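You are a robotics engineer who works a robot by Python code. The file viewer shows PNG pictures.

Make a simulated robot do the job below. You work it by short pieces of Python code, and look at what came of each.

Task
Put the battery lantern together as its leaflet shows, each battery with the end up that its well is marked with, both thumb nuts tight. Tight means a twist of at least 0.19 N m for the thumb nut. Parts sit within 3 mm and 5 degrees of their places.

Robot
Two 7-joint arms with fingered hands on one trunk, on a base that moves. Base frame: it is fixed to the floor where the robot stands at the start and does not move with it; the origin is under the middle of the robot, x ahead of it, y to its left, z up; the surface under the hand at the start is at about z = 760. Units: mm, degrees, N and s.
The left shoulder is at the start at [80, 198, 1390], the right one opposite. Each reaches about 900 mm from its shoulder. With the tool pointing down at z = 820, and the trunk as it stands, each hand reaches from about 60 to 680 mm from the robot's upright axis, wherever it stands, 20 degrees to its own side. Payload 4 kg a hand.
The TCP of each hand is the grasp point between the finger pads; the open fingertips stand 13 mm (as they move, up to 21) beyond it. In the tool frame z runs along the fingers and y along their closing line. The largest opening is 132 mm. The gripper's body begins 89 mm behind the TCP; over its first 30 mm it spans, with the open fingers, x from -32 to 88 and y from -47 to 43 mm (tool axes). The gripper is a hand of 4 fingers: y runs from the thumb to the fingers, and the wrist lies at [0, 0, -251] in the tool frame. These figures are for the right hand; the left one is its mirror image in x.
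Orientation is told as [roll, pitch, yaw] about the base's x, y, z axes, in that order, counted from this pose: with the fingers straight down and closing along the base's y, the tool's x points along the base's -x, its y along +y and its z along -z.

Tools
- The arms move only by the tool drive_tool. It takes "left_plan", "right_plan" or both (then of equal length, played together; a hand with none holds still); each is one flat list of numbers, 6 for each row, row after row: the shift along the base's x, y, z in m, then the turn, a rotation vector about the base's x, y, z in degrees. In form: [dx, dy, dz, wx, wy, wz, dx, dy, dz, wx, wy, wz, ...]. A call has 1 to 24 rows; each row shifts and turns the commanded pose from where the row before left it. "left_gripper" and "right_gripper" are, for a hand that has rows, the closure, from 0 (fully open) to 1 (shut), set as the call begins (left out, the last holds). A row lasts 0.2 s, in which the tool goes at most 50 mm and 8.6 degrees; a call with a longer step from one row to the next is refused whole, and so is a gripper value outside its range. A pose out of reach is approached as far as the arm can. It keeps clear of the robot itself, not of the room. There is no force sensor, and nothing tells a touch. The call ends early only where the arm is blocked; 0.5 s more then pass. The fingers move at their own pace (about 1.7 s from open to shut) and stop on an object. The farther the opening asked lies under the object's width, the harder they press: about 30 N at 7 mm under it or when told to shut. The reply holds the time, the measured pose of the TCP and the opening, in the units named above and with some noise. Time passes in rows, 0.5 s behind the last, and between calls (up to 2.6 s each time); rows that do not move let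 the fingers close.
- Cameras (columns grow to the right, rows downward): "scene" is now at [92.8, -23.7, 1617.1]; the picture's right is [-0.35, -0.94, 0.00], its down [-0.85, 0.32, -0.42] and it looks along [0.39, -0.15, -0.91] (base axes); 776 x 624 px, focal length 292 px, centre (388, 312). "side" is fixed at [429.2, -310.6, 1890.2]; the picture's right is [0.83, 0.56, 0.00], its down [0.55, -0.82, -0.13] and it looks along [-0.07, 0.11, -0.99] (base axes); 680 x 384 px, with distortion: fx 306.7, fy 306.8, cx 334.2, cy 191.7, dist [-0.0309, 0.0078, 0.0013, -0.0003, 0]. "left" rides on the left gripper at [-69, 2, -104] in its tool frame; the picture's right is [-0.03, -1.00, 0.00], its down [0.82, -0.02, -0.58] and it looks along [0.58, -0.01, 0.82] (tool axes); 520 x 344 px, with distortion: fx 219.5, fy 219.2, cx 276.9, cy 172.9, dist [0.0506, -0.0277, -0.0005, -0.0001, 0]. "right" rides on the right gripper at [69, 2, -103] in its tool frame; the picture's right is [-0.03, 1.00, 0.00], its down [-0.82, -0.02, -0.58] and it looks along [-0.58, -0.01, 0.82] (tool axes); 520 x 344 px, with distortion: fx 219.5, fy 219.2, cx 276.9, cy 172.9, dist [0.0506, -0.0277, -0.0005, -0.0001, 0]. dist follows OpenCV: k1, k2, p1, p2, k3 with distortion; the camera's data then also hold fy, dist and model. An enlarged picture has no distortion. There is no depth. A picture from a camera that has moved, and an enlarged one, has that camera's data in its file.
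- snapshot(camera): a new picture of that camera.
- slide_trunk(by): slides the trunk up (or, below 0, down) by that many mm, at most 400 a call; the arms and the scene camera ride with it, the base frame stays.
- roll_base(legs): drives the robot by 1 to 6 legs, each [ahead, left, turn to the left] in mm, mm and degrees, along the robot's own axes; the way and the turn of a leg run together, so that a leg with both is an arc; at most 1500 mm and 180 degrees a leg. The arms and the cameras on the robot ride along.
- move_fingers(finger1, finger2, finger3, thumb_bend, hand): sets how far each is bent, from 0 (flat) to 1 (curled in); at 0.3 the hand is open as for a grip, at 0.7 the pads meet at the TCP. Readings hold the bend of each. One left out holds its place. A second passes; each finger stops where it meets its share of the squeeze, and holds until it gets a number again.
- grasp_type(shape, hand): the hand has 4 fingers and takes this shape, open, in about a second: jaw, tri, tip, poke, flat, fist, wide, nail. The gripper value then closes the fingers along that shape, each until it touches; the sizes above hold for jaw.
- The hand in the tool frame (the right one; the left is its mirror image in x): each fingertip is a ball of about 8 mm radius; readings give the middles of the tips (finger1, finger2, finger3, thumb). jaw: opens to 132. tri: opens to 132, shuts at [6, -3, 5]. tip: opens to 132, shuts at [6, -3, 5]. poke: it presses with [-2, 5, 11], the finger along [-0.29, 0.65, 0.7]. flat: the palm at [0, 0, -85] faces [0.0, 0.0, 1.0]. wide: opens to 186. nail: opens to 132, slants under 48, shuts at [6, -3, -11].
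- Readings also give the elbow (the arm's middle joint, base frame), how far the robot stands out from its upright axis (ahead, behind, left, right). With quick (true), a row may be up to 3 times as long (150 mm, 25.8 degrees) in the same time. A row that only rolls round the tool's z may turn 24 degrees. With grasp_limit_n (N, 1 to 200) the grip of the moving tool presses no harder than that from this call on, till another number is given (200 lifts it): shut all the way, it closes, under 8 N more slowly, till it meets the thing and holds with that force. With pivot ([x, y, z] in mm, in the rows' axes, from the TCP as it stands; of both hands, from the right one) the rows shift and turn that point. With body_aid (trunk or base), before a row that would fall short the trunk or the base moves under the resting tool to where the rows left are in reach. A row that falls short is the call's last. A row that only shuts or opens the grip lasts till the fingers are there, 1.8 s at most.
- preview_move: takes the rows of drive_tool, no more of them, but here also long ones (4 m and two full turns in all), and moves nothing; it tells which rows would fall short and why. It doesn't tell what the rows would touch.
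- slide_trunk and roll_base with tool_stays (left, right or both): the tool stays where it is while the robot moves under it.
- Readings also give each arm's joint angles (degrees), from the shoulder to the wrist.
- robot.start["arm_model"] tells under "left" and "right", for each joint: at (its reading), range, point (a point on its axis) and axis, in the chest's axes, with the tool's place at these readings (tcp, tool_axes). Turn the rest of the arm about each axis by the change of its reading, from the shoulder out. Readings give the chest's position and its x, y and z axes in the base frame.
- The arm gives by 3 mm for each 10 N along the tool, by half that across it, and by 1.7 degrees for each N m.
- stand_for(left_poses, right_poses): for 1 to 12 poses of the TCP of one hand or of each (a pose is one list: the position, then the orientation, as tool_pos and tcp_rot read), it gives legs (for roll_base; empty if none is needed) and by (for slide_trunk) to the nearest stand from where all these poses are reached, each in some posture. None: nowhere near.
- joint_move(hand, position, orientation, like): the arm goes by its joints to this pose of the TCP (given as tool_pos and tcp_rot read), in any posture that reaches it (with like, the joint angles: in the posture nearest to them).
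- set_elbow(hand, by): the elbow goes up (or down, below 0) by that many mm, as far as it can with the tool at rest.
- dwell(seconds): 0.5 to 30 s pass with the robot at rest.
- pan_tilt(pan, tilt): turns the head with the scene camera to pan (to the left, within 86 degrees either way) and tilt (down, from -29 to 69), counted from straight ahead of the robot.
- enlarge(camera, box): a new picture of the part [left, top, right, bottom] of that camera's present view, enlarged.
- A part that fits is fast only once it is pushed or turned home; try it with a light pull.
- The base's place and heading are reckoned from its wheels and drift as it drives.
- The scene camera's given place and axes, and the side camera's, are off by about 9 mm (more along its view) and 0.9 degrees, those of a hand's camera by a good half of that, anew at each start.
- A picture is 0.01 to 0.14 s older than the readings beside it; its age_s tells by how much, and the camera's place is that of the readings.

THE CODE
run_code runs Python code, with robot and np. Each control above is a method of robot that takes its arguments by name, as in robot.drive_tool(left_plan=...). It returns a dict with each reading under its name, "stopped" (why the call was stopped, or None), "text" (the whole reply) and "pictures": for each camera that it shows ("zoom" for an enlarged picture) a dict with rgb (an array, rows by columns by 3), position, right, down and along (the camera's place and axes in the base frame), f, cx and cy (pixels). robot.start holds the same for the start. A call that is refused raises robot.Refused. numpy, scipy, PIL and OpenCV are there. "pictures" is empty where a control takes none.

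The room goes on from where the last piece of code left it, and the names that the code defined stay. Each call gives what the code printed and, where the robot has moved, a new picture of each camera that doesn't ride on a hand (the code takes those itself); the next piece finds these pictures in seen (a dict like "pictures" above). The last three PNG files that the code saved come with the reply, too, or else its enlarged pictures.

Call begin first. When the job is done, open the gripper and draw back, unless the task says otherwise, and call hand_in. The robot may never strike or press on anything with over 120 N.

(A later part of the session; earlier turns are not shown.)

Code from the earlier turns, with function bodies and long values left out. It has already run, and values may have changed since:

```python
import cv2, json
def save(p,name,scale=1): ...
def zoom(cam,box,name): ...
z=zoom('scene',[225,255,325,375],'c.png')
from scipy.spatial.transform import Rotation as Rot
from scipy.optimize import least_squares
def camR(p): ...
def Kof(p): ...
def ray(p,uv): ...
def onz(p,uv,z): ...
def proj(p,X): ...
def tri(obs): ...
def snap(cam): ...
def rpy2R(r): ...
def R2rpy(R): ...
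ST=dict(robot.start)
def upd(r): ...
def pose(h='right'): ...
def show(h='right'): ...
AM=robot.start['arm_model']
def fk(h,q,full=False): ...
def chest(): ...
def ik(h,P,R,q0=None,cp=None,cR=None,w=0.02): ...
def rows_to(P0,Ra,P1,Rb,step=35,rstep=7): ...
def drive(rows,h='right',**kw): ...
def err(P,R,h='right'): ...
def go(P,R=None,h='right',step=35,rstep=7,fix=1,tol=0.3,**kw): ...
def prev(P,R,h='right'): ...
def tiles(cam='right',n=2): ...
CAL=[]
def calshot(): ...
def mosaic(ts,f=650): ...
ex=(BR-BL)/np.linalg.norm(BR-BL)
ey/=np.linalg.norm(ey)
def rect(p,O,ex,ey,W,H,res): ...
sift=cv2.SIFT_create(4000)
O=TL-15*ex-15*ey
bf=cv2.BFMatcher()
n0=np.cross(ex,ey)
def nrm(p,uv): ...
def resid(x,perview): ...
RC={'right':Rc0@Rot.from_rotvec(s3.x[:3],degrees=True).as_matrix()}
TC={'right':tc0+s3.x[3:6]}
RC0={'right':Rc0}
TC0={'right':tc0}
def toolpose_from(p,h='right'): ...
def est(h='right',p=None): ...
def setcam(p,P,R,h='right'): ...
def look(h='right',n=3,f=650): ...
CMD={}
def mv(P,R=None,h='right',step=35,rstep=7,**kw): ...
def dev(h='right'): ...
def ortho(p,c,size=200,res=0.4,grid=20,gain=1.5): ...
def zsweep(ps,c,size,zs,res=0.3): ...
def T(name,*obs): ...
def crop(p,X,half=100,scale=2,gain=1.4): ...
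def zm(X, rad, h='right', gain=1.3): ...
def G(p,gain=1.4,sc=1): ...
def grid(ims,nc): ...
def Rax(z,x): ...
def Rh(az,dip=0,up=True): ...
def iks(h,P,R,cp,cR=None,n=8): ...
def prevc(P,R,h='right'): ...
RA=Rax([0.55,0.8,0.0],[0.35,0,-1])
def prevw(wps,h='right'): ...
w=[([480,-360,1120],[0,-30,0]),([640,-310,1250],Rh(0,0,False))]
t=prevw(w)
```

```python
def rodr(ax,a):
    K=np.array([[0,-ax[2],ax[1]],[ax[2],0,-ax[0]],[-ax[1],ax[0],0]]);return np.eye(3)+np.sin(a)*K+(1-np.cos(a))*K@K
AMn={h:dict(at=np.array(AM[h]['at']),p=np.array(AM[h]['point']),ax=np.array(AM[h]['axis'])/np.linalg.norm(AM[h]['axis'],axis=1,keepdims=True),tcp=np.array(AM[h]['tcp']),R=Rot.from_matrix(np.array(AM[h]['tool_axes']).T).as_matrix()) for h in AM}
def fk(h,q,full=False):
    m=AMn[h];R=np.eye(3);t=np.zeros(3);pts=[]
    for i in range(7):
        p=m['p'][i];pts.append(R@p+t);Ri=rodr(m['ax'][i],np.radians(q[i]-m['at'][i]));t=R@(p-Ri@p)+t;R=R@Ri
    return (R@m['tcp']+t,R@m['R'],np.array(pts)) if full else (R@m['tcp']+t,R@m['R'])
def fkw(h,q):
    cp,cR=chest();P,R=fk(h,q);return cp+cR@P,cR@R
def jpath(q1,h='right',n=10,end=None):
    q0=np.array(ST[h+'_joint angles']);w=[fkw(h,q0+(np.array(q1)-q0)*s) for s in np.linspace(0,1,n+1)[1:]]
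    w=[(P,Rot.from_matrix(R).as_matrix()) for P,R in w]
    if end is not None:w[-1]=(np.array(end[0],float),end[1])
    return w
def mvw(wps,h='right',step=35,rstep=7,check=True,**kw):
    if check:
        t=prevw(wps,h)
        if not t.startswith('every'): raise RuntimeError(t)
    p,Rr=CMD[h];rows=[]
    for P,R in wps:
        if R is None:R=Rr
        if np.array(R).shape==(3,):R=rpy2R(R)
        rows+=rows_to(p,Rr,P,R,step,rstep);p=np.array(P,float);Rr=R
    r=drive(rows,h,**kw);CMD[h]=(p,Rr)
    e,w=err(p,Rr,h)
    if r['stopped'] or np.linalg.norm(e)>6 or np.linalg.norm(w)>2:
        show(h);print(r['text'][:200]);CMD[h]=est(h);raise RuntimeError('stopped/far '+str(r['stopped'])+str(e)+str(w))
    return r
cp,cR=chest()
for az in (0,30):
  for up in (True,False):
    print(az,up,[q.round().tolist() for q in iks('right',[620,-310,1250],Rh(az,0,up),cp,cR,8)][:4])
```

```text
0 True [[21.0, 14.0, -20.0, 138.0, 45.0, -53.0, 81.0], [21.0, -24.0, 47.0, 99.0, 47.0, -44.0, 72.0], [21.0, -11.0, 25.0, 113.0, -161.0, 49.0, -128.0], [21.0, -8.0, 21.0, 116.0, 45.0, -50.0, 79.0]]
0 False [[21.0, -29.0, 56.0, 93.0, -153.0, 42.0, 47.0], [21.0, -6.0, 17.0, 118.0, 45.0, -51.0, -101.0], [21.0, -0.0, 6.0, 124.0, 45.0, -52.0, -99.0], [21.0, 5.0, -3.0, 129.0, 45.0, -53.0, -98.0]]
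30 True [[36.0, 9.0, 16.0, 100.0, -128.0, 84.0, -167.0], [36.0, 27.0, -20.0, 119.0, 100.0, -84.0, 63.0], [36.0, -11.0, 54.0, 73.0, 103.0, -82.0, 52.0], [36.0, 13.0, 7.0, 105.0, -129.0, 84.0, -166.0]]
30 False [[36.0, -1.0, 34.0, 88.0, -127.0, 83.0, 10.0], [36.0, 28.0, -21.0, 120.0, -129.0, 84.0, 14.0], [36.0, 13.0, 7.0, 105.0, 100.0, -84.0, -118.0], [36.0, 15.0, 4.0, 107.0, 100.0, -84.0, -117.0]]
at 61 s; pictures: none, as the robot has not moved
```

```python
mvw([([480,-400,1150],[0,-30,0])]);show()
def jm(P,R,like=None,h='right'):
    if np.array(R).shape==(3,):R=rpy2R(R)
    kw={} if like is None else dict(like=[float(x) for x in like])
    import warnings
    with warnings.catch_warnings():
        warnings.simplefilter('ignore');o=R2rpy(R)
    r=upd(robot.joint_move(hand=h,position=[float(x) for x in P],orientation=[float(x) for x in o],**kw))
    CMD[h]=(np.array(P,float),R);e,w=err(P,R,h);print('jm err',e,w,'q',np.array(ST[h+'_joint angles']))
    if r['stopped'] or np.linalg.norm(e)>8: CMD[h]=est(h);raise RuntimeError(r['text'][:300])
    return r
jm([620,-310,1250],Rh(0,0,True),[21,-24,47,99,47,-44,72])
def grip(g,h='right',**kw):
    r=drive([[0]*6],h,**{h+'_gripper':float(g)},**kw);return r
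grip(0.89);upd(robot.dwell(seconds=0.5));show()
def sidez(X,half=60):
    Dn=snap('side');u,v=proj(Dn,X)
    z=robot.enlarge(camera='side',box=[u-half*1.77,v-half,u+half*1.77,v+half])['pictures']['zoom'];z['cx']-=.5;z['cy']-=.5;return z
def toolview(z,plane,h='right',off=0,res=0.5):
    P,R=est(h)
    a={'yz':1,'xz':0}[plane];n=R[:,1-a]
    O=P-R[:,2]*270+R[:,a]*110+n*off
    im,_,_=rect(z,O,R[:,2],-R[:,a],310,220,res);im=G(im)
    for zz in range(-260,41,20):
        u=int((zz+270)/res);cv2.putText(im,str(zz),(u-12,12),0,0.3,(255,255,0),1)
        for yy in range(-100,101,20):
            v=int((110-yy)/res);cv2.circle(im,(u,v),1,(255,255,0),-1)
            if zz==-260:cv2.putText(im,str(yy),(0,v+4),0,0.3,(255,255,0),1)
    return im
z=sidez([540,-310,1250],65);imA=toolview(z,'yz',off=18)
mv([620,-310,1250],Rax([1,0,0],[0,1,0]),rstep=8);upd(robot.dwell(seconds=0.5));show()
z=sidez([540,-310,1250],65);imB=toolview(z,'xz')
save(np.hstack([imA,imB]),'a.png')
```

```text
right pos [ 479.5 -400.1 1149.6] rot [ -0.1 -29.9   0.1] open 132.1 q [ 36.5 -18.7  71.3  83.4 142.7 142.4   8. ] t 62.3
Traceback (most recent call last):
  File "code19", line 13, in <module>
    jm([620,-310,1250],Rh(0,0,True),[21,-24,47,99,47,-44,72])
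    ~~^^^^^^^^^^^^^^^^^^^^^^^^^^^^^^^^^^^^^^^^^^^^^^^^^^^^^^^
  File "code19", line 9, in jm
    r=upd(robot.joint_move(hand=h,position=[float(x) for x in P],orientation=[float(x) for x in o],**kw))
          ~~~~~~~~~~~~~~~~^^^^^^^^^^^^^^^^^^^^^^^^^^^^^^^^^^^^^^^^^^^^^^^^^^^^^^^^^^^^^^^^^^^^^^^^^^^^^^
Refused: it found no way there; nothing moved
at 62 s; pictures: scene, side
```

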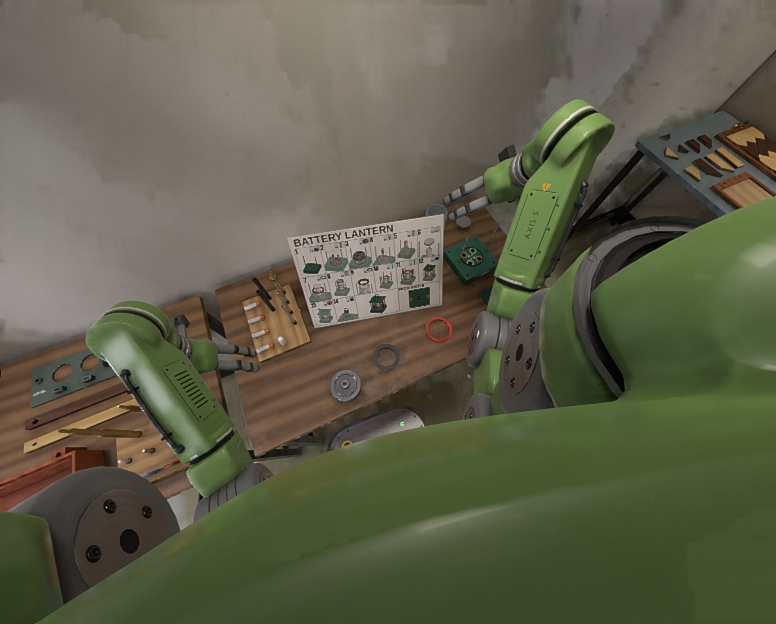

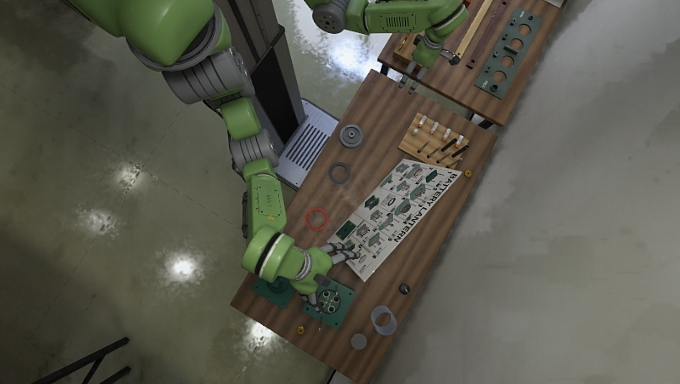

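```python
def grip(g,h='right',**kw):
    r=drive([[0]*6],h,**{h+'_gripper':float(g)},**kw);return r
def sidez(X,half=60):
    Dn=snap('side');u,v=proj(Dn,X)
    z=robot.enlarge(camera='side',box=[u-half*1.77,v-half,u+half*1.77,v+half])['pictures']['zoom'];z['cx']-=.5;z['cy']-=.5;return z
def toolview(z,plane,h='right',off=0,res=0.5):
    P,R=est(h)
    a={'yz':1,'xz':0}[plane];n=R[:,1-a]
    O=P-R[:,2]*270+R[:,a]*110+n*off
    im,_,_=rect(z,O,R[:,2],-R[:,a],310,220,res);im=G(im)
    for zz in range(-260,41,20):
        u=int((zz+270)/res);cv2.putText(im,str(zz),(u-12,12),0,0.3,(255,255,0),1)
        for yy in range(-100,101,20):
            v=int((110-yy)/res);cv2.circle(im,(u,v),1,(255,255,0),-1)
            if zz==-260:cv2.putText(im,str(yy),(0,v+4),0,0.3,(255,255,0),1)
    return im
import warnings;warnings.simplefilter('ignore')
PT,RT=np.array([640,-330,1250.]),Rh(0,0,True)
q1,e=ik('right',PT,RT,[21,-24,47,99,47,-44,72]);print(q1,e)
w=jpath(q1,n=16,end=(PT,RT))
for P,R in w: print(P,R[:,2].round(2).tolist(),R[:,0].round(2).tolist())
print(prevw(w))
```

```text
[ 23.4 -18.3  46.3  94.5  50.7 -45.6  70. ] 0.0019173407817072022
[ 474.4 -456.6 1147.4] [0.46, -0.24, -0.85] [-0.88, -0.01, -0.48]
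[ 464.9 -509.6 1157.4] [0.41, -0.47, -0.78] [-0.89, -0.04, -0.45]
[ 453.9 -554.7 1180.3] [0.36, -0.66, -0.66] [-0.9, -0.07, -0.42]
[ 443.8 -589.1 1214. ] [0.3, -0.81, -0.5] [-0.92, -0.11, -0.38]
[ 437.3 -610.7 1255.3] [0.27, -0.92, -0.3] [-0.93, -0.16, -0.33]
[ 436.3 -618.6 1300.3] [0.25, -0.96, -0.09] [-0.94, -0.22, -0.25]
[ 442.3 -612.8 1344.8] [0.27, -0.96, 0.11] [-0.95, -0.28, -0.15]
[ 455.7 -594.4 1384.4] [0.31, -0.9, 0.3] [-0.94, -0.33, -0.03]
[ 476.3 -565.4 1415.3] [0.38, -0.8, 0.46] [-0.92, -0.37, 0.12]
[ 502.6 -528.6 1434.1] [0.48, -0.68, 0.56] [-0.88, -0.39, 0.28]
[ 532.7 -487.3 1438.4] [0.59, -0.53, 0.61] [-0.8, -0.38, 0.45]
[ 563.9 -445.  1427.1] [0.71, -0.38, 0.59] [-0.7, -0.35, 0.62]
[ 593.1 -405.3 1400.5] [0.82, -0.24, 0.51] [-0.57, -0.29, 0.77]
[ 617.4 -371.4 1360.1] [0.92, -0.13, 0.38] [-0.4, -0.21, 0.89]
[ 633.8 -345.7 1308.7] [0.98, -0.04, 0.21] [-0.21, -0.11, 0.97]
[ 640. -330. 1250.] [1.0, 0.0, -0.0] [0.0, 0.0, 1.0]
every row is in reach
at 62 s; pictures: scene, side
```

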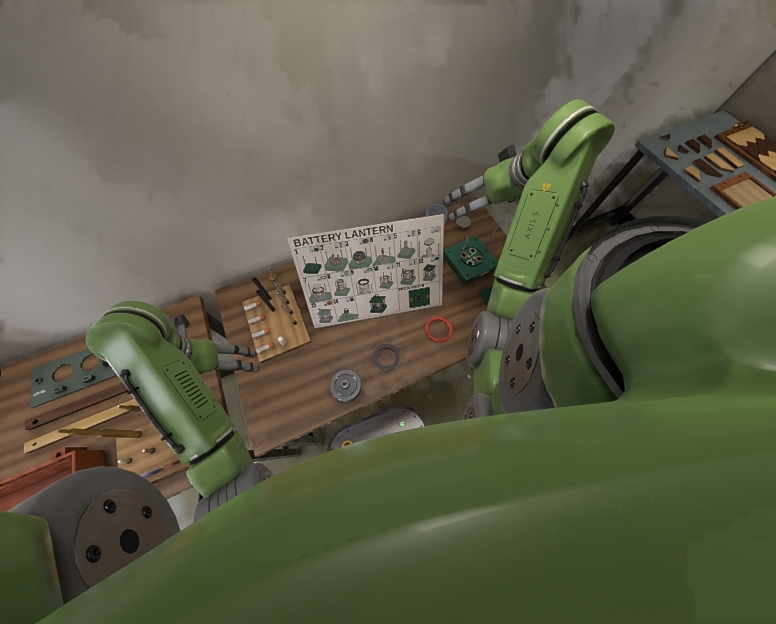

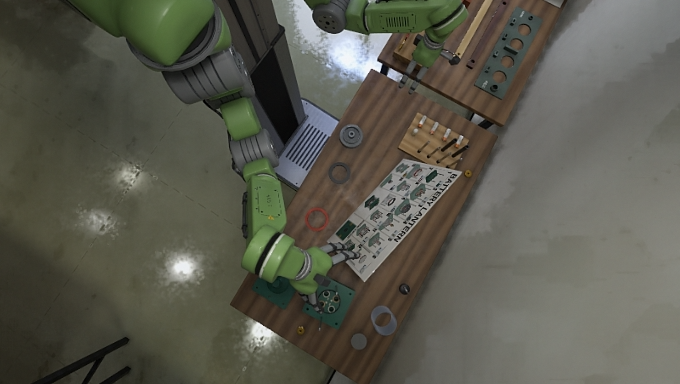

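```python
mvw(w,step=30,rstep=6);show()
grip(0.89);upd(robot.dwell(seconds=0.5));show()
z=sidez([540,-330,1250],65);imA=toolview(z,'yz',off=18)
t=prevw([(PT,Rax([1,0,0],[0,1,0]))]);print(t)
Rn=Rax([1,0,0],[0,1,0]) if t.startswith('every') else Rax([1,0,0],[0,-1,0])
mvw([(PT,Rn)],rstep=8);upd(robot.dwell(seconds=0.5));show()
z=sidez([540,-330,1250],65);imB=toolview(z,'xz')
save(np.hstack([imA,imB]),'a.png')
```

```text
right pos [ 639.9 -329.1 1248.8] rot [  31.1   89.7 -149.1] open 132.1 q [ 23.1 -41.4  86.9  63.5  60.8 -34.2  50.3] t 72.8
right pos [ 639.8 -330.4 1247.9] rot [  24.7   89.7 -155.6] open 13.4 q [ 23.2 -41.5  86.9  63.6  61.  -34.2  50.2] t 76.1
every row is in reach
right pos [ 640.4 -328.6 1249.4] rot [ 90.2   0.  -89.9] open 13.4 q [ 23.2 -28.3  63.8  81.9  53.9 -40.9 -27. ] t 79.4
at 79 s; pictures: scene, side, a.png
```

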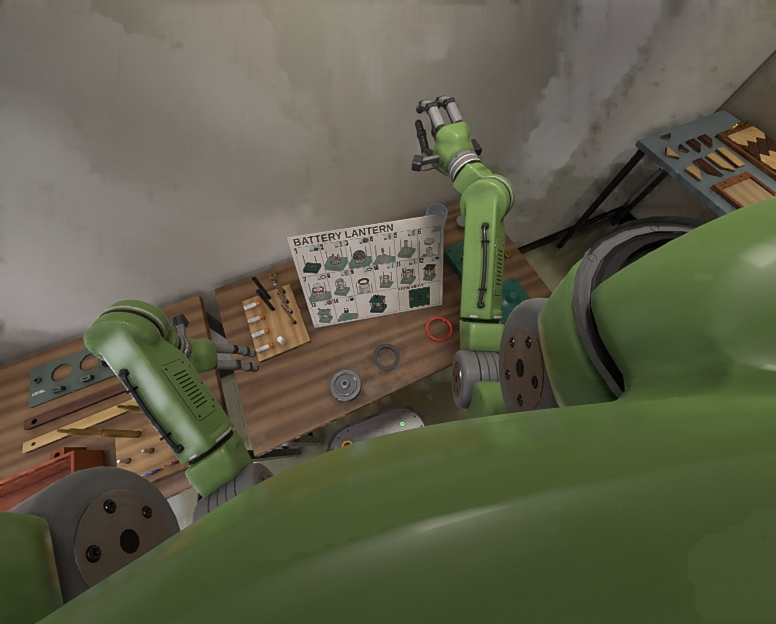

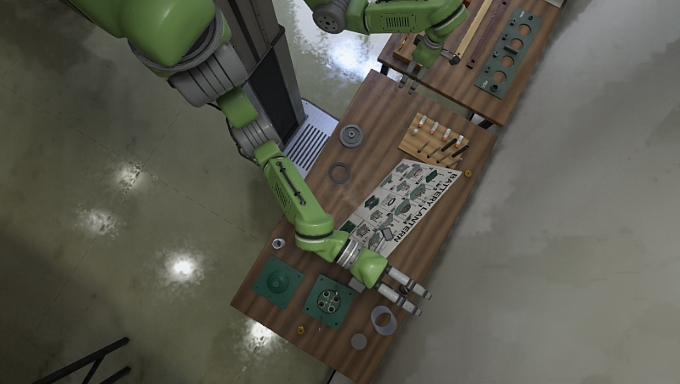

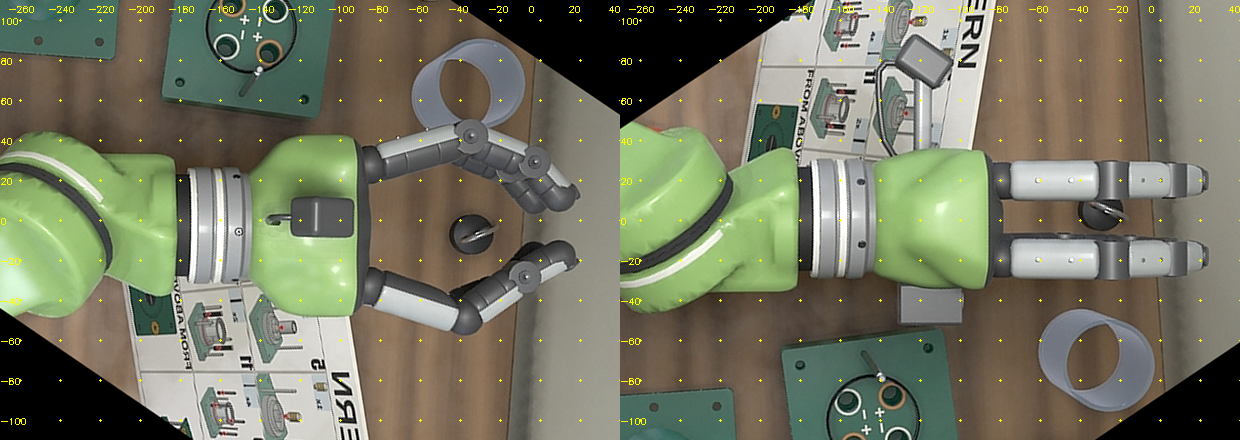

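```python
Dn=snap('side');Sn=snap('scene')
a=robot.enlarge(camera='side',box=[200,20,420,200])['pictures']['zoom']
b=robot.enlarge(camera='scene',box=[190,340,500,520])['pictures']['zoom']
save(G(a,1.5),'a.png');save(G(b,1.8),'b.png')
for z in (100,200,300):print(z,onz(Dn,(297,190),z),onz(Dn,(304,98),z),onz(Dn,(338,120),z),onz(Dn,(262,168),z))
print(ST['stands out'])
```

```text
100 [ 106.7 -224.4  100. ] [-186.1  269.4  100. ] [ 67.1 268.5 100. ] [-142.6 -232.4  100. ]
200 [ 124.7 -229.2  200. ] [-151.7  237.   200. ] [ 87.3 236.1 200. ] [-110.6 -236.8  200. ]
300 [ 142.7 -234.   300. ] [-117.3  204.6  300. ] [107.5 203.8 300. ] [ -78.7 -241.2  300. ]
[657.0, 275.0, 353.0, 389.0]
at 79 s; pictures: a.png, b.png
```

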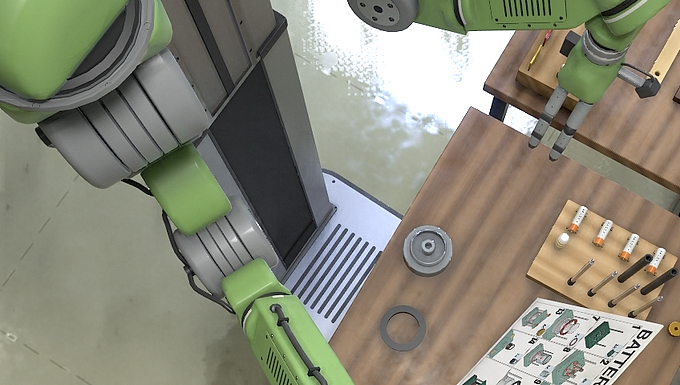

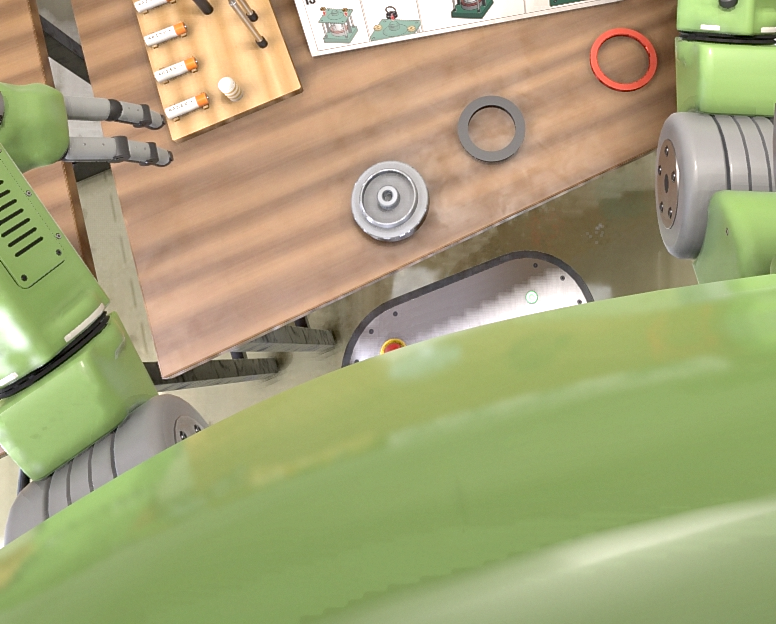

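```python
for z in (200,250):
    print(z,[onz(b,uv,z).tolist() for uv in [(460,272),(530,252),(380,306),(590,295),(343,362)]])
print(onz(b,(332,337),0),onz(b,(277,367),0))
for z in (200,250): print([onz(a,uv,z).round().tolist() for uv in [(333,210),(283,283),(330,172),(402,215),(327,343)]])
print(onz(b,(162,378),762),onz(b,(650,157),762))
for nm,ps in [('bat',[[520,225,790,0,0,90],[650,225,790,0,0,90],[520,225,790,0,0,-90],[650,225,790,0,0,-90]]),('nut',[[722,150,780,0,0,0],[722,150,960,0,0,0]]),('posts',[[680,115,890,0,0,0],[560,115,1000,0,0,0]])]:
    print(nm,robot.stand_for(right_poses=ps)['text'].replace('\n',' '),'| left',robot.stand_for(left_poses=ps)['text'].replace('\n',' '))
```

```text
200 [[242.25968582573805, -9.774939197455346, 200.0], [229.28622666852527, -144.29098690358666, 200.0], [238.54595340887076, 146.00347626335412, 200.0], [120.35729603789378, -218.86222154739417, 200.0], [173.3922647211175, 234.12663834634867, 200.0]]
250 [[237.05662095940679, -10.25466869072849, 250.0], [224.5366207031801, -140.06900204152487, 250.0], [233.47269393984348, 140.07885283576397, 250.0], [119.415062691585, -212.03376221333636, 250.0], [170.59630999475897, 225.12186245168425, 250.0]]
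[237.1 278.5   0. ] [222.8 396.6   0. ]
[[-74.0, 149.0, 200.0], [-69.0, -95.0, 200.0], [-143.0, 234.0, 200.0], [90.0, 242.0, 200.0], [123.0, -163.0, 200.0]]
[[-59.0, 135.0, 250.0], [-54.0, -101.0, 250.0], [-126.0, 218.0, 250.0], [101.0, 226.0, 250.0], [132.0, -168.0, 250.0]]
[195.3 317.2 762. ] [ 226.3 -272.1  762. ]
bat legs: [[75.0, 0.0, 0.0], [0.0, 0.0, 60.0]] by: -100.0 | left legs: [[150.0, -75.0, 0.0]] by: -100.0
nut legs: [[75.0, 0.0, 0.0], [0.0, 0.0, 60.0]] by: -200.0 | left legs: [[225.0, -75.0, 0.0]] by: -100.0
posts legs: [[225.0, -75.0, 0.0], [0.0, 0.0, 15.0]] by: -100.0 | left legs: [[150.0, -75.0, 0.0]] by: 0.0
at 79 s; pictures: scene, side
```

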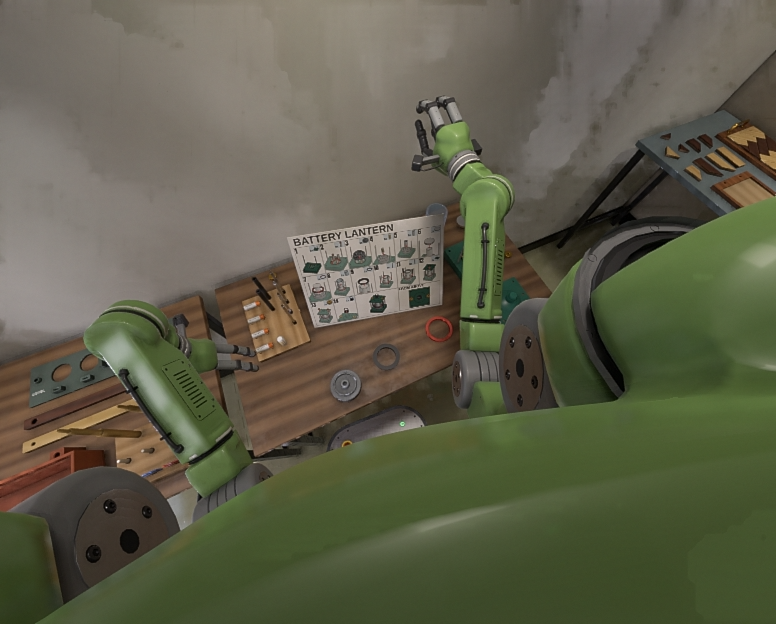

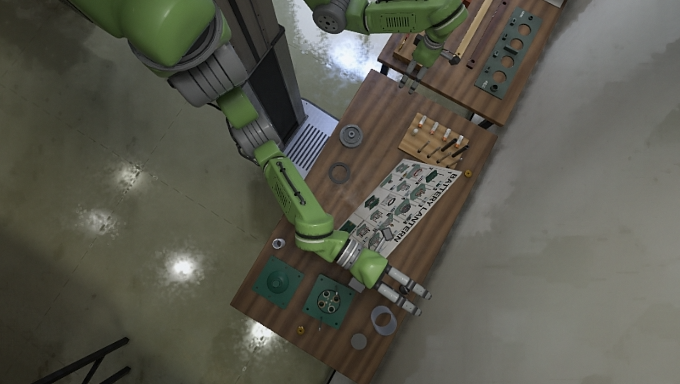

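```python
a=robot.enlarge(camera='left',box=[370,90,500,176])['pictures']['zoom']
save(G(a,1.3),'a.png')
r=upd(robot.pan_tilt(pan=15,tilt=55));Sn=r['pictures']['scene'] if 'scene' in r['pictures'] else snap('scene')
u,v=proj(Sn,[600,170,800]);b=robot.enlarge(camera='scene',box=[u-60,v-48,u+60,v+48])['pictures']['zoom'];save(G(b,1.2),'b.png')
```

```text
at 81 s; pictures: scene, side, a.png, b.png
```

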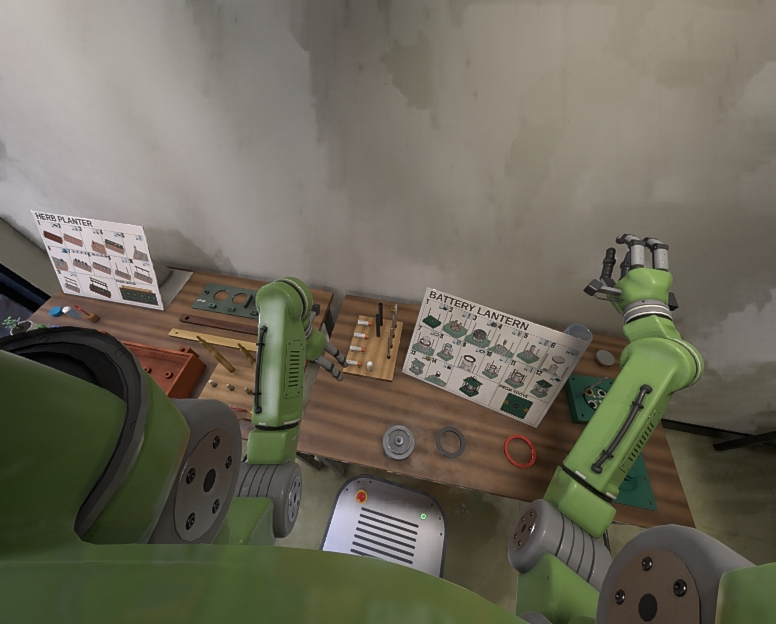

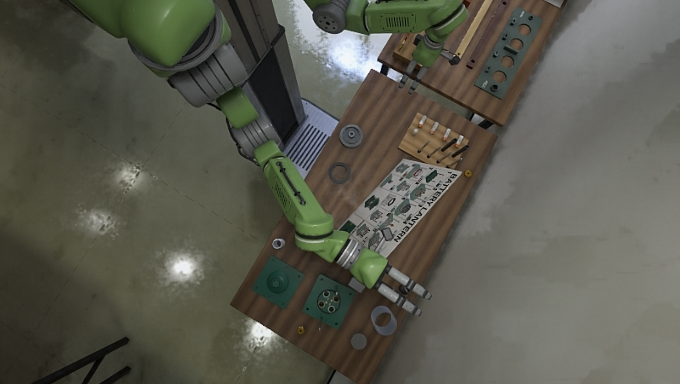

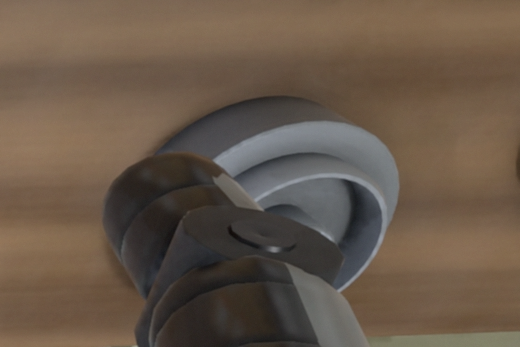

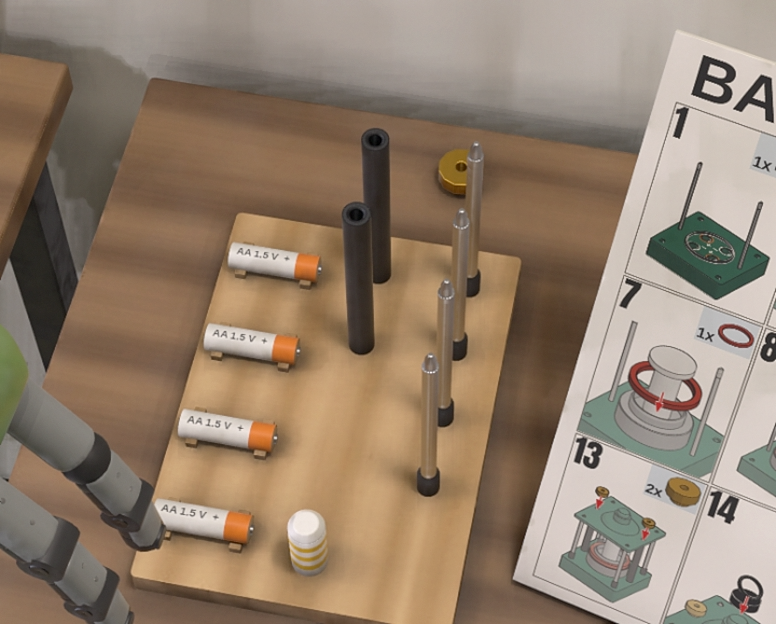

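```python
grip(0.0)
PT,RT=np.array([480,-400,1150.]),rpy2R([0,-30,0])
w=jpath([36.5,-18.7,71.3,83.4,142.7,142.4,8],n=16,end=(PT,RT))
print(min(P[2] for P,R in w));mvw(w,step=30,rstep=6);show()
mvw([([380,-520,1030],[0,0,0])]);show()
CMD['left']=pose('left')
mvw([([380,200,1010],[0,0,90]),([380,100,1000],[0,0,170])],'left',rstep=8);show('left')
CALR=CAL;CAL=[]
def calshotL():
    upd(robot.dwell(seconds=0.5));P,R=pose('left');m=mosaic(tiles('left',3));CAL.append(dict(Pr=P,Rr=R,P=P,R=R,m=m))
def RL(o): return rpy2R(o)@np.diag([-1.,-1,1])
poses=[([400,20,960],[0,0,0]),([400,-30,910],[0,-15,-15]),([420,50,960],[0,-10,-40]),([430,80,990],[0,0,-70]),([410,-20,940],[-15,-20,-10]),([400,-80,950],[15,-15,10]),([400,-100,980],[0,-5,45]),([430,-50,990],[0,-35,-10]),([370,-40,900],[0,-25,-10]),([430,-30,1000],[0,5,-10])]
for P,o in poses:
    t=prevw([(P,RL(o))],'left')
    if not t.startswith('every'): print(P,o,t[:150]); continue
    mvw([(P,RL(o))],'left',check=False); calshotL()
show('left');print(len(CAL))
save(grid([cv2.resize(c['m']['rgb'],None,fx=0.17,fy=0.17,interpolation=cv2.INTER_AREA) for c in CAL],4),'a.png')
```

```text
1143.2946211144467
right pos [ 479.2 -401.2 1148.2] rot [  0.4 -29.7   0. ] open 131.3 q [ 36.9 -27.4  87.2  71.1 148.9 133.7  12.5] t 93.3
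right pos [ 380.4 -522.3 1028. ] rot [ 0.4 -0.2  0.1] open 131.3 q [ 47.5 -10.   80.9  39.1 124.8 142.3 -13.1] t 95.6
left pos [ 380.1  100.6 1000.6] rot [ -0.5  -0.1 170.1] open 132.0 q [-18.  -31.3  61.3  88.2 104.4 165.   22.7] t 101.3
left pos [ 430.8  -28.7 1000. ] rot [ -0.2  -5.3 170. ] open 132.0 q [-31.9  -5.1  57.5  60.1 110.8 160.6  41.4] t 121.5
10
at 121 s; pictures: scene, side, a.png
```

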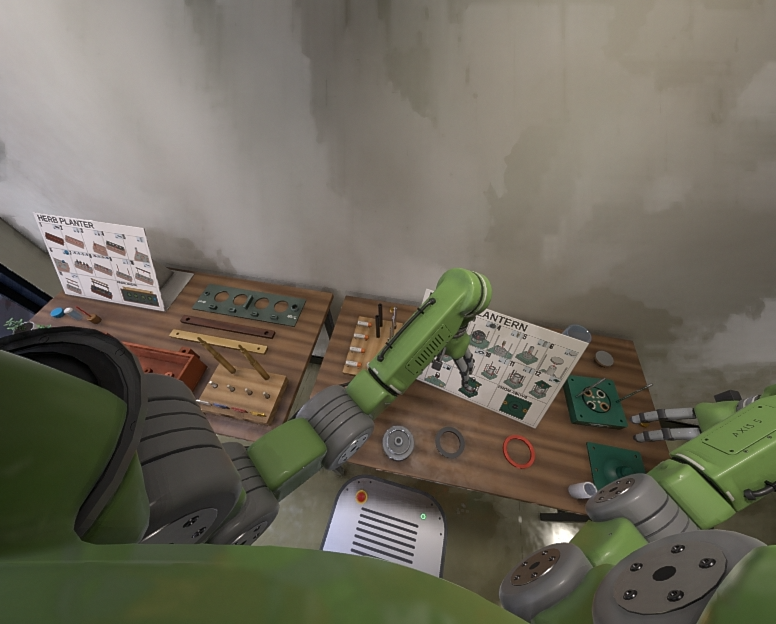

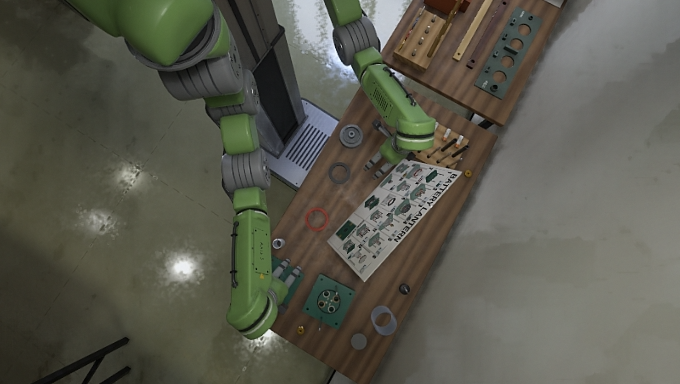

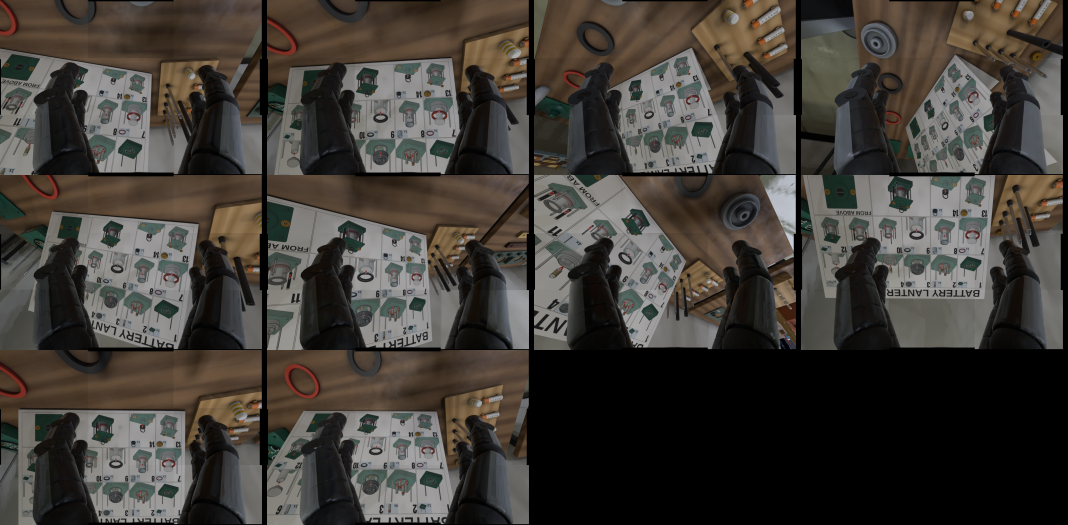

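```python
CALL=CAL
TC0['left']=np.mean([c['Rr'].T@(c['m']['position']-c['Pr']) for c in CALL],0)
RC0['left']=Rot.from_matrix([c['Rr'].T@camR(c['m']) for c in CALL]).mean().as_matrix();print(TC0)
for c in CALL:
    Pg,Rg=toolpose_from(c['m'],'left');c['P']=(Pg+c['Pr'])/2;c['R']=Rot.from_matrix([Rg,c['Rr']]).mean().as_matrix();c['h']='left'
    im,mx,my=rect(c['m'],O,ex,ey,460,330,0.35);g=cv2.cvtColor(im,cv2.COLOR_RGB2GRAY)
    kp,de=sift.detectAndCompute(g,(cv2.blur(g,(45,45))>75).astype(np.uint8));pts=np.array([k.pt for k in kp])
    c['kp']=pts;c['de']=de;c['uv']=proj(c['m'],O+pts[:,:1]*0.35*ex+pts[:,1:]*0.35*ey)
for c in CALR:c['h']='right'
ALL=CALR+CALL;pairs=[]
for i in range(len(ALL)):
    for j in range(i+1,len(ALL)):
        a,b=ALL[i],ALL[j]
        ms=[m for m,n in bf.knnMatch(a['de'],b['de'],k=2) if m.distance<0.7*n.distance]
        ms=[m for m in ms if np.linalg.norm(a['kp'][m.queryIdx]-b['kp'][m.trainIdx])<80]
        if len(ms)<25: continue
        Hh,inl=cv2.findHomography(np.array([a['kp'][m.queryIdx] for m in ms]),np.array([b['kp'][m.trainIdx] for m in ms]),cv2.RANSAC,1.2)
        ms=[m for m,k in zip(ms,inl.ravel()) if k]
        if len(ms)<25: continue
        ms=[ms[k] for k in np.random.permutation(len(ms))[:30]]
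        pairs.append((i,j,nrm(a['m'],np.array([a['uv'][m.queryIdx] for m in ms])),nrm(b['m'],np.array([b['uv'][m.trainIdx] for m in ms]))))
I=np.concatenate([[p[0]]*len(p[2]) for p in pairs]);J=np.concatenate([[p[1]]*len(p[2]) for p in pairs]);A=np.vstack([p[2] for p in pairs]);B=np.vstack([p[3] for p in pairs])
hi=np.array([0 if c['h']=='right' else 1 for c in ALL]);Pall=np.array([c['P'] for c in ALL]);Rall=np.array([c['R'] for c in ALL])
def res2(x):
    Rc=np.array([RC0[h]@Rot.from_rotvec(x[6*k:6*k+3],degrees=True).as_matrix() for k,h in enumerate(['right','left'])]);tc=np.array([TC0[h]+x[6*k+3:6*k+6] for k,h in enumerate(['right','left'])])
    n=n0+x[12]*ex/100+x[13]*ey/100;n/=np.linalg.norm(n);d=n@(O+230*ex+160*ey)+x[14]
    y=x[15:].reshape(-1,6);R=Rot.from_rotvec(y[:,:3],degrees=True).as_matrix()@Rall;P=Pall+y[:,3:]+np.einsum('nij,nj->ni',R,tc[hi]);R=R@Rc[hi]
    v=np.einsum('nij,nj->ni',R[I],A);X=P[I]+v*((d-P[I]@n)/(v@n))[:,None];cc=np.einsum('nji,nj->ni',R[J],X-P[J])
    return np.r_[((cc[:,:2]/cc[:,2:]-B[:,:2])*650).ravel(),(y[:,:3]/0.04).ravel(),(y[:,3:]/0.35).ravel()]
s4=least_squares(res2,np.zeros(15+6*len(ALL)));print(len(pairs),s4.x[:15].round(2).tolist(),np.sqrt(np.mean(s4.fun**2)))
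y=s4.x[15:].reshape(-1,6);print(y[hi==0].mean(0).round(2).tolist(),y[hi==1].mean(0).round(2).tolist(),y.std(0).round(2).tolist())
for k,h in enumerate(['right','left']):
    RC[h]=Rot.from_matrix(RC0[h]@Rot.from_rotvec(s4.x[6*k:6*k+3],degrees=True).as_matrix()).as_matrix();TC[h]=TC0[h]+s4.x[6*k+3:6*k+6]
print(TC)
for c,yy in zip(ALL,y):
    c['v']=setcam(c['m'],c['P']+yy[3:],Rot.from_rotvec(yy[:3],degrees=True).as_matrix()@c['R'],c['h'])
print([np.array2string(dev(h),precision=2) for h in('left','right')])
```

```text
{'right': array([  69.1,    0.7, -103.8]), 'left': array([ -68.6,    2.2, -103.8])}
227 [-0.17, -0.26, 0.9, -0.99, 6.57, 0.6, -0.07, 0.11, 0.35, -5.4, 0.0, -0.27, 0.24, -1.7, -12.97] 0.2973104222367851
[0.01, -0.0, -0.0, 0.07, 0.06, 0.01] [-0.01, 0.0, -0.0, -0.08, -0.07, -0.01] [0.03, 0.03, 0.03, 0.35, 0.42, 0.39]
{'right': array([  68.1,    7.3, -103.2]), 'left': array([ -74. ,    2.2, -104.1])}
['[ 0.21  0.74  0.3   0.28  0.21 -0.04]', '[ 0.72 -1.91 -2.97  0.41 -0.18  0.07]']
at 121 s; pictures: none, as the robot has not moved
```

```python
QR=[33,-27,71,69,119,149,-5];QL=[-18,-31,61,88,115,150,10]
def marg(h,q):
    rg=np.array(AM[h]['range']);return np.minimum(q-rg[:,0],rg[:,1]-q)
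def chk(h,P,R,cp,q0=None):
    q,e=ik(h,P,R,q0 if q0 is not None else (QR if h=='right' else QL),np.array(cp,float),np.eye(3),w=0.003);return e,q
tests=[('left',[515,240,790],rpy2R([0,0,93])),('left',[650,250,790],rpy2R([0,0,93])),('left',[650,250,1000],rpy2R([0,0,93])),('left',[722,150,780],rpy2R([0,0,180])),('left',[680,115,1060],rpy2R([0,0,180])),('left',[500,165,900],rpy2R([0,0,180])),
('right',[539,-515,810],rpy2R([0,0,97])),('right',[539,-515,1000],rpy2R([0,0,-83])),('right',[539,-515,1090],rpy2R([0,0,0])),('right',[730,-480,850],rpy2R([0,0,0])),('right',[730,-480,1050],rpy2R([0,0,0])),('right',[703,-570,775],rpy2R([0,0,0])),('right',[345,-300,770],rpy2R([0,0,0])),('right',[295,-450,820],rpy2R([0,0,0])),('right',[320,-110,770],rpy2R([0,0,0])),('right',[282,28,780],rpy2R([0,0,0]))]
for cp in ([130,-120,1390],[130,-120,1320],[130,-120,1250],[170,-120,1320]):
    print(cp,[round(chk(h,P,R,cp)[0]) for h,P,R in tests])
```

```text
[130, -120, 1390] [0, 0, 0, 0, 0, 0, 0, 0, 18, 0, 0, 14, 0, 0, 0, 0]
[130, -120, 1320] [0, 0, 0, 0, 0, 0, 0, 3, 68, 0, 0, 0, 0, 0, 0, 0]
[130, -120, 1250] [0, 0, 0, 0, 16, 0, 0, 54, 108, 0, 0, 0, 0, 0, 0, 0]
[170, -120, 1320] [0, 0, 0, 0, 19, 0, 0, 14, 79, 0, 0, 0, 0, 0, 0, 0]
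at 121 s; pictures: none, as the robot has not moved
```

```python
mvw([([340,290,1000],[0,0,180])],'left');mvw([([330,-450,1030],[0,0,0])],'right')
def roll(legs,**kw):
    b0=np.array(ST['robot x, y, heading']);r=upd(robot.roll_base(legs=legs,**kw));upd(robot.dwell(seconds=1))
    for h in('left','right'):CMD[h]=est(h)
    print('base',b0,'->',ST['robot x, y, heading'],r['stopped']);return r
roll([[0,-120,0],[130,0,0]]);show('left');show('right');print(ST['chest position'],ST['chest axes'])
upd(robot.pan_tilt(pan=0,tilt=62))
```

```text
Traceback (most recent call last):
  File "code28", line 2, in <module>
    mvw([([340,290,1000],[0,0,180])],'left');mvw([([330,-450,1030],[0,0,0])],'right')
    ~~~^^^^^^^^^^^^^^^^^^^^^^^^^^^^^^^^^^^^^
  File "code18", line 20, in mvw
    if not t.startswith('every'): raise RuntimeError(t)
                                  ^^^^^^^^^^^^^^^^^^^^^
RuntimeError: left hand would fall short: row 1 (row 1: the arm would meet the robot's body; short by 65.0 mm and 3.0 degrees; another posture of the arm reaches the last pose; with body_aid the robot looks for a place from which the rows are in reach)
at 121 s; pictures: scene, side
```

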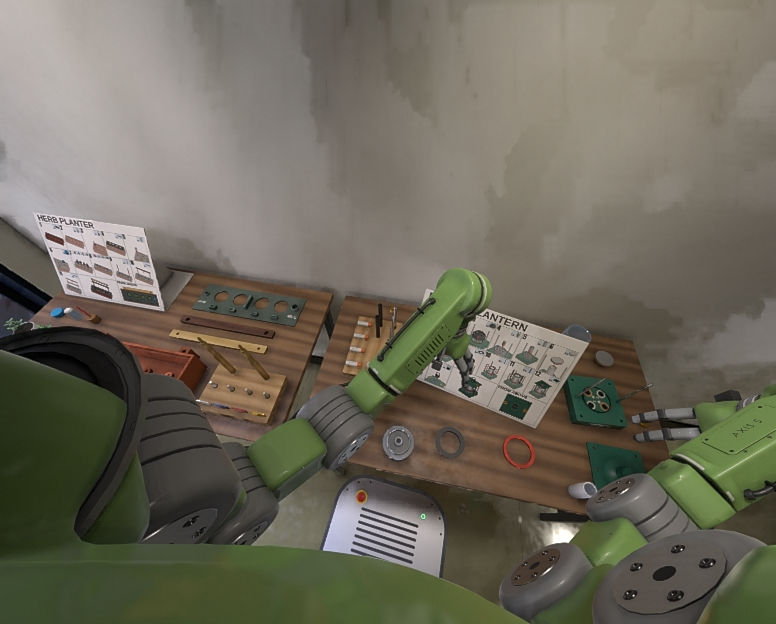

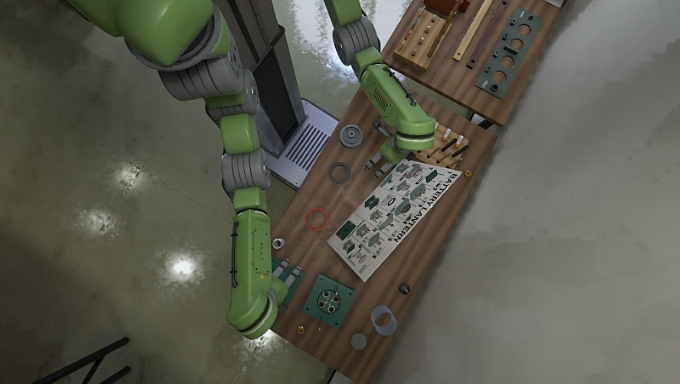

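```python
mvw([([440,150,1000],[0,0,180]),([410,350,1000],[0,0,180])],'left');mvw([([370,-450,1030],[0,0,0])],'right')
def roll(legs,**kw):
    b0=np.array(ST['robot x, y, heading']);r=upd(robot.roll_base(legs=legs,**kw));upd(robot.dwell(seconds=1))
    for h in('left','right'):CMD[h]=est(h)
    print('base',b0,'->',ST['robot x, y, heading'],r['stopped']);return r
roll([[0,-120,0],[130,0,0]]);show('left');show('right');print(ST['chest position'],ST['chest axes'])
upd(robot.pan_tilt(pan=0,tilt=62))
L1=look('left');save(G(L1['rgb'][:700,300:1350]),'a.png')
```

```text
base [-0.2  1.8 -0. ] -> [122.8, -112.4, 0.3] None
left pos [ 533.   235.6 1000.4] rot [  -0.3   -0.1 -180. ] open 132.0 q [ 24.8 -26.8  70.5  69.4 118.8 149.1   4. ] t 129.9
right pos [ 495.2 -566.  1028.6] rot [0.3 0.  0. ] open 131.3 q [ 41.4 -21.6  73.8  63.3 113.7 155.6 -18. ] t 129.9
[127.0, -116.8, 1411.8] [[1.0, 0.0004, -0.001], [-0.0004, 1.0, 0.0003], [0.001, -0.0003, 1.0]]
at 131 s; pictures: scene, side, a.png
```

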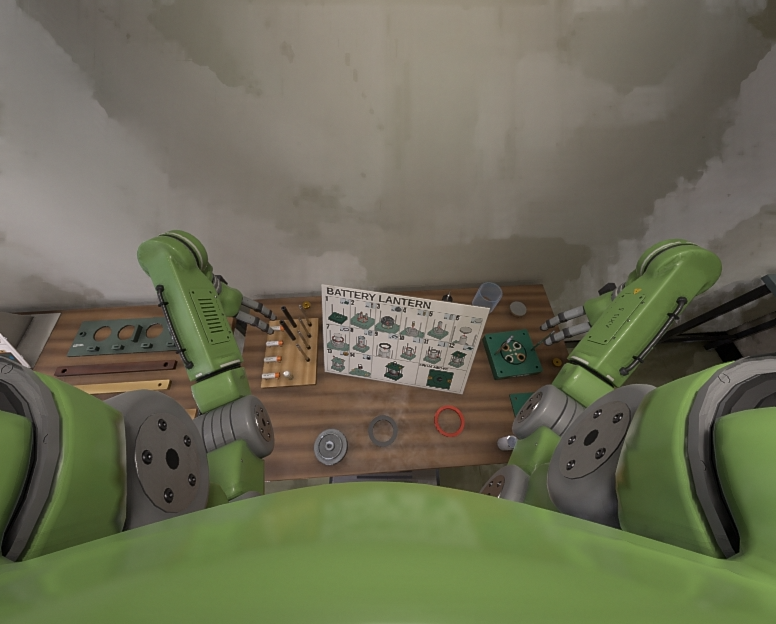

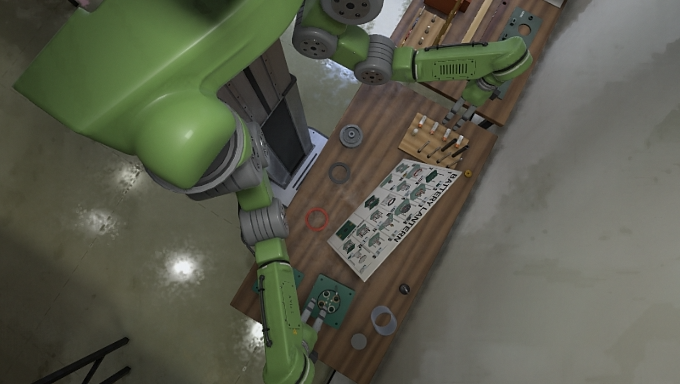

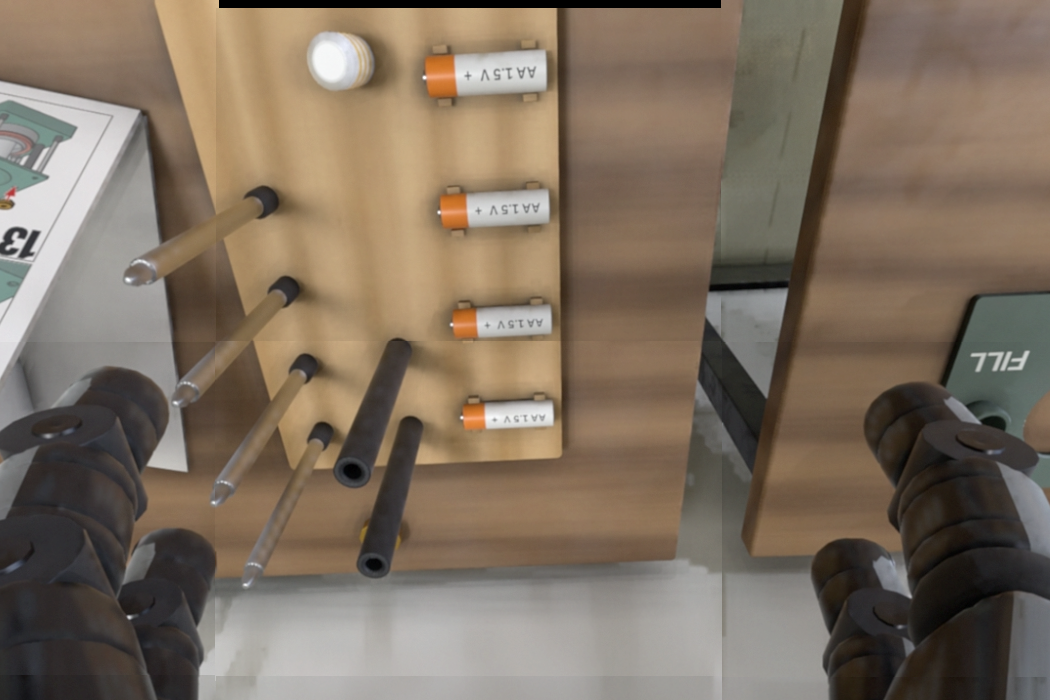

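```python
mvw([([580,290,960],[0,0,93])],'left');upd(robot.dwell(seconds=0.5));L2=look('left');print(dev('left'))
mvw([([470,270,930],[0,0,160])],'left');upd(robot.dwell(seconds=0.5));L3=look('left');print(dev('left'))
save(G(L2['rgb'][:700,400:1250]),'a.png');save(G(L3['rgb'][:750,350:1200]),'b.png')
```

```text
[1.2 0.1 0.8 0.  0.1 0. ]
[ 1.2 -1.5  0.4 -0.3  0.   0.2]
at 138 s; pictures: scene, side, a.png, b.png
```

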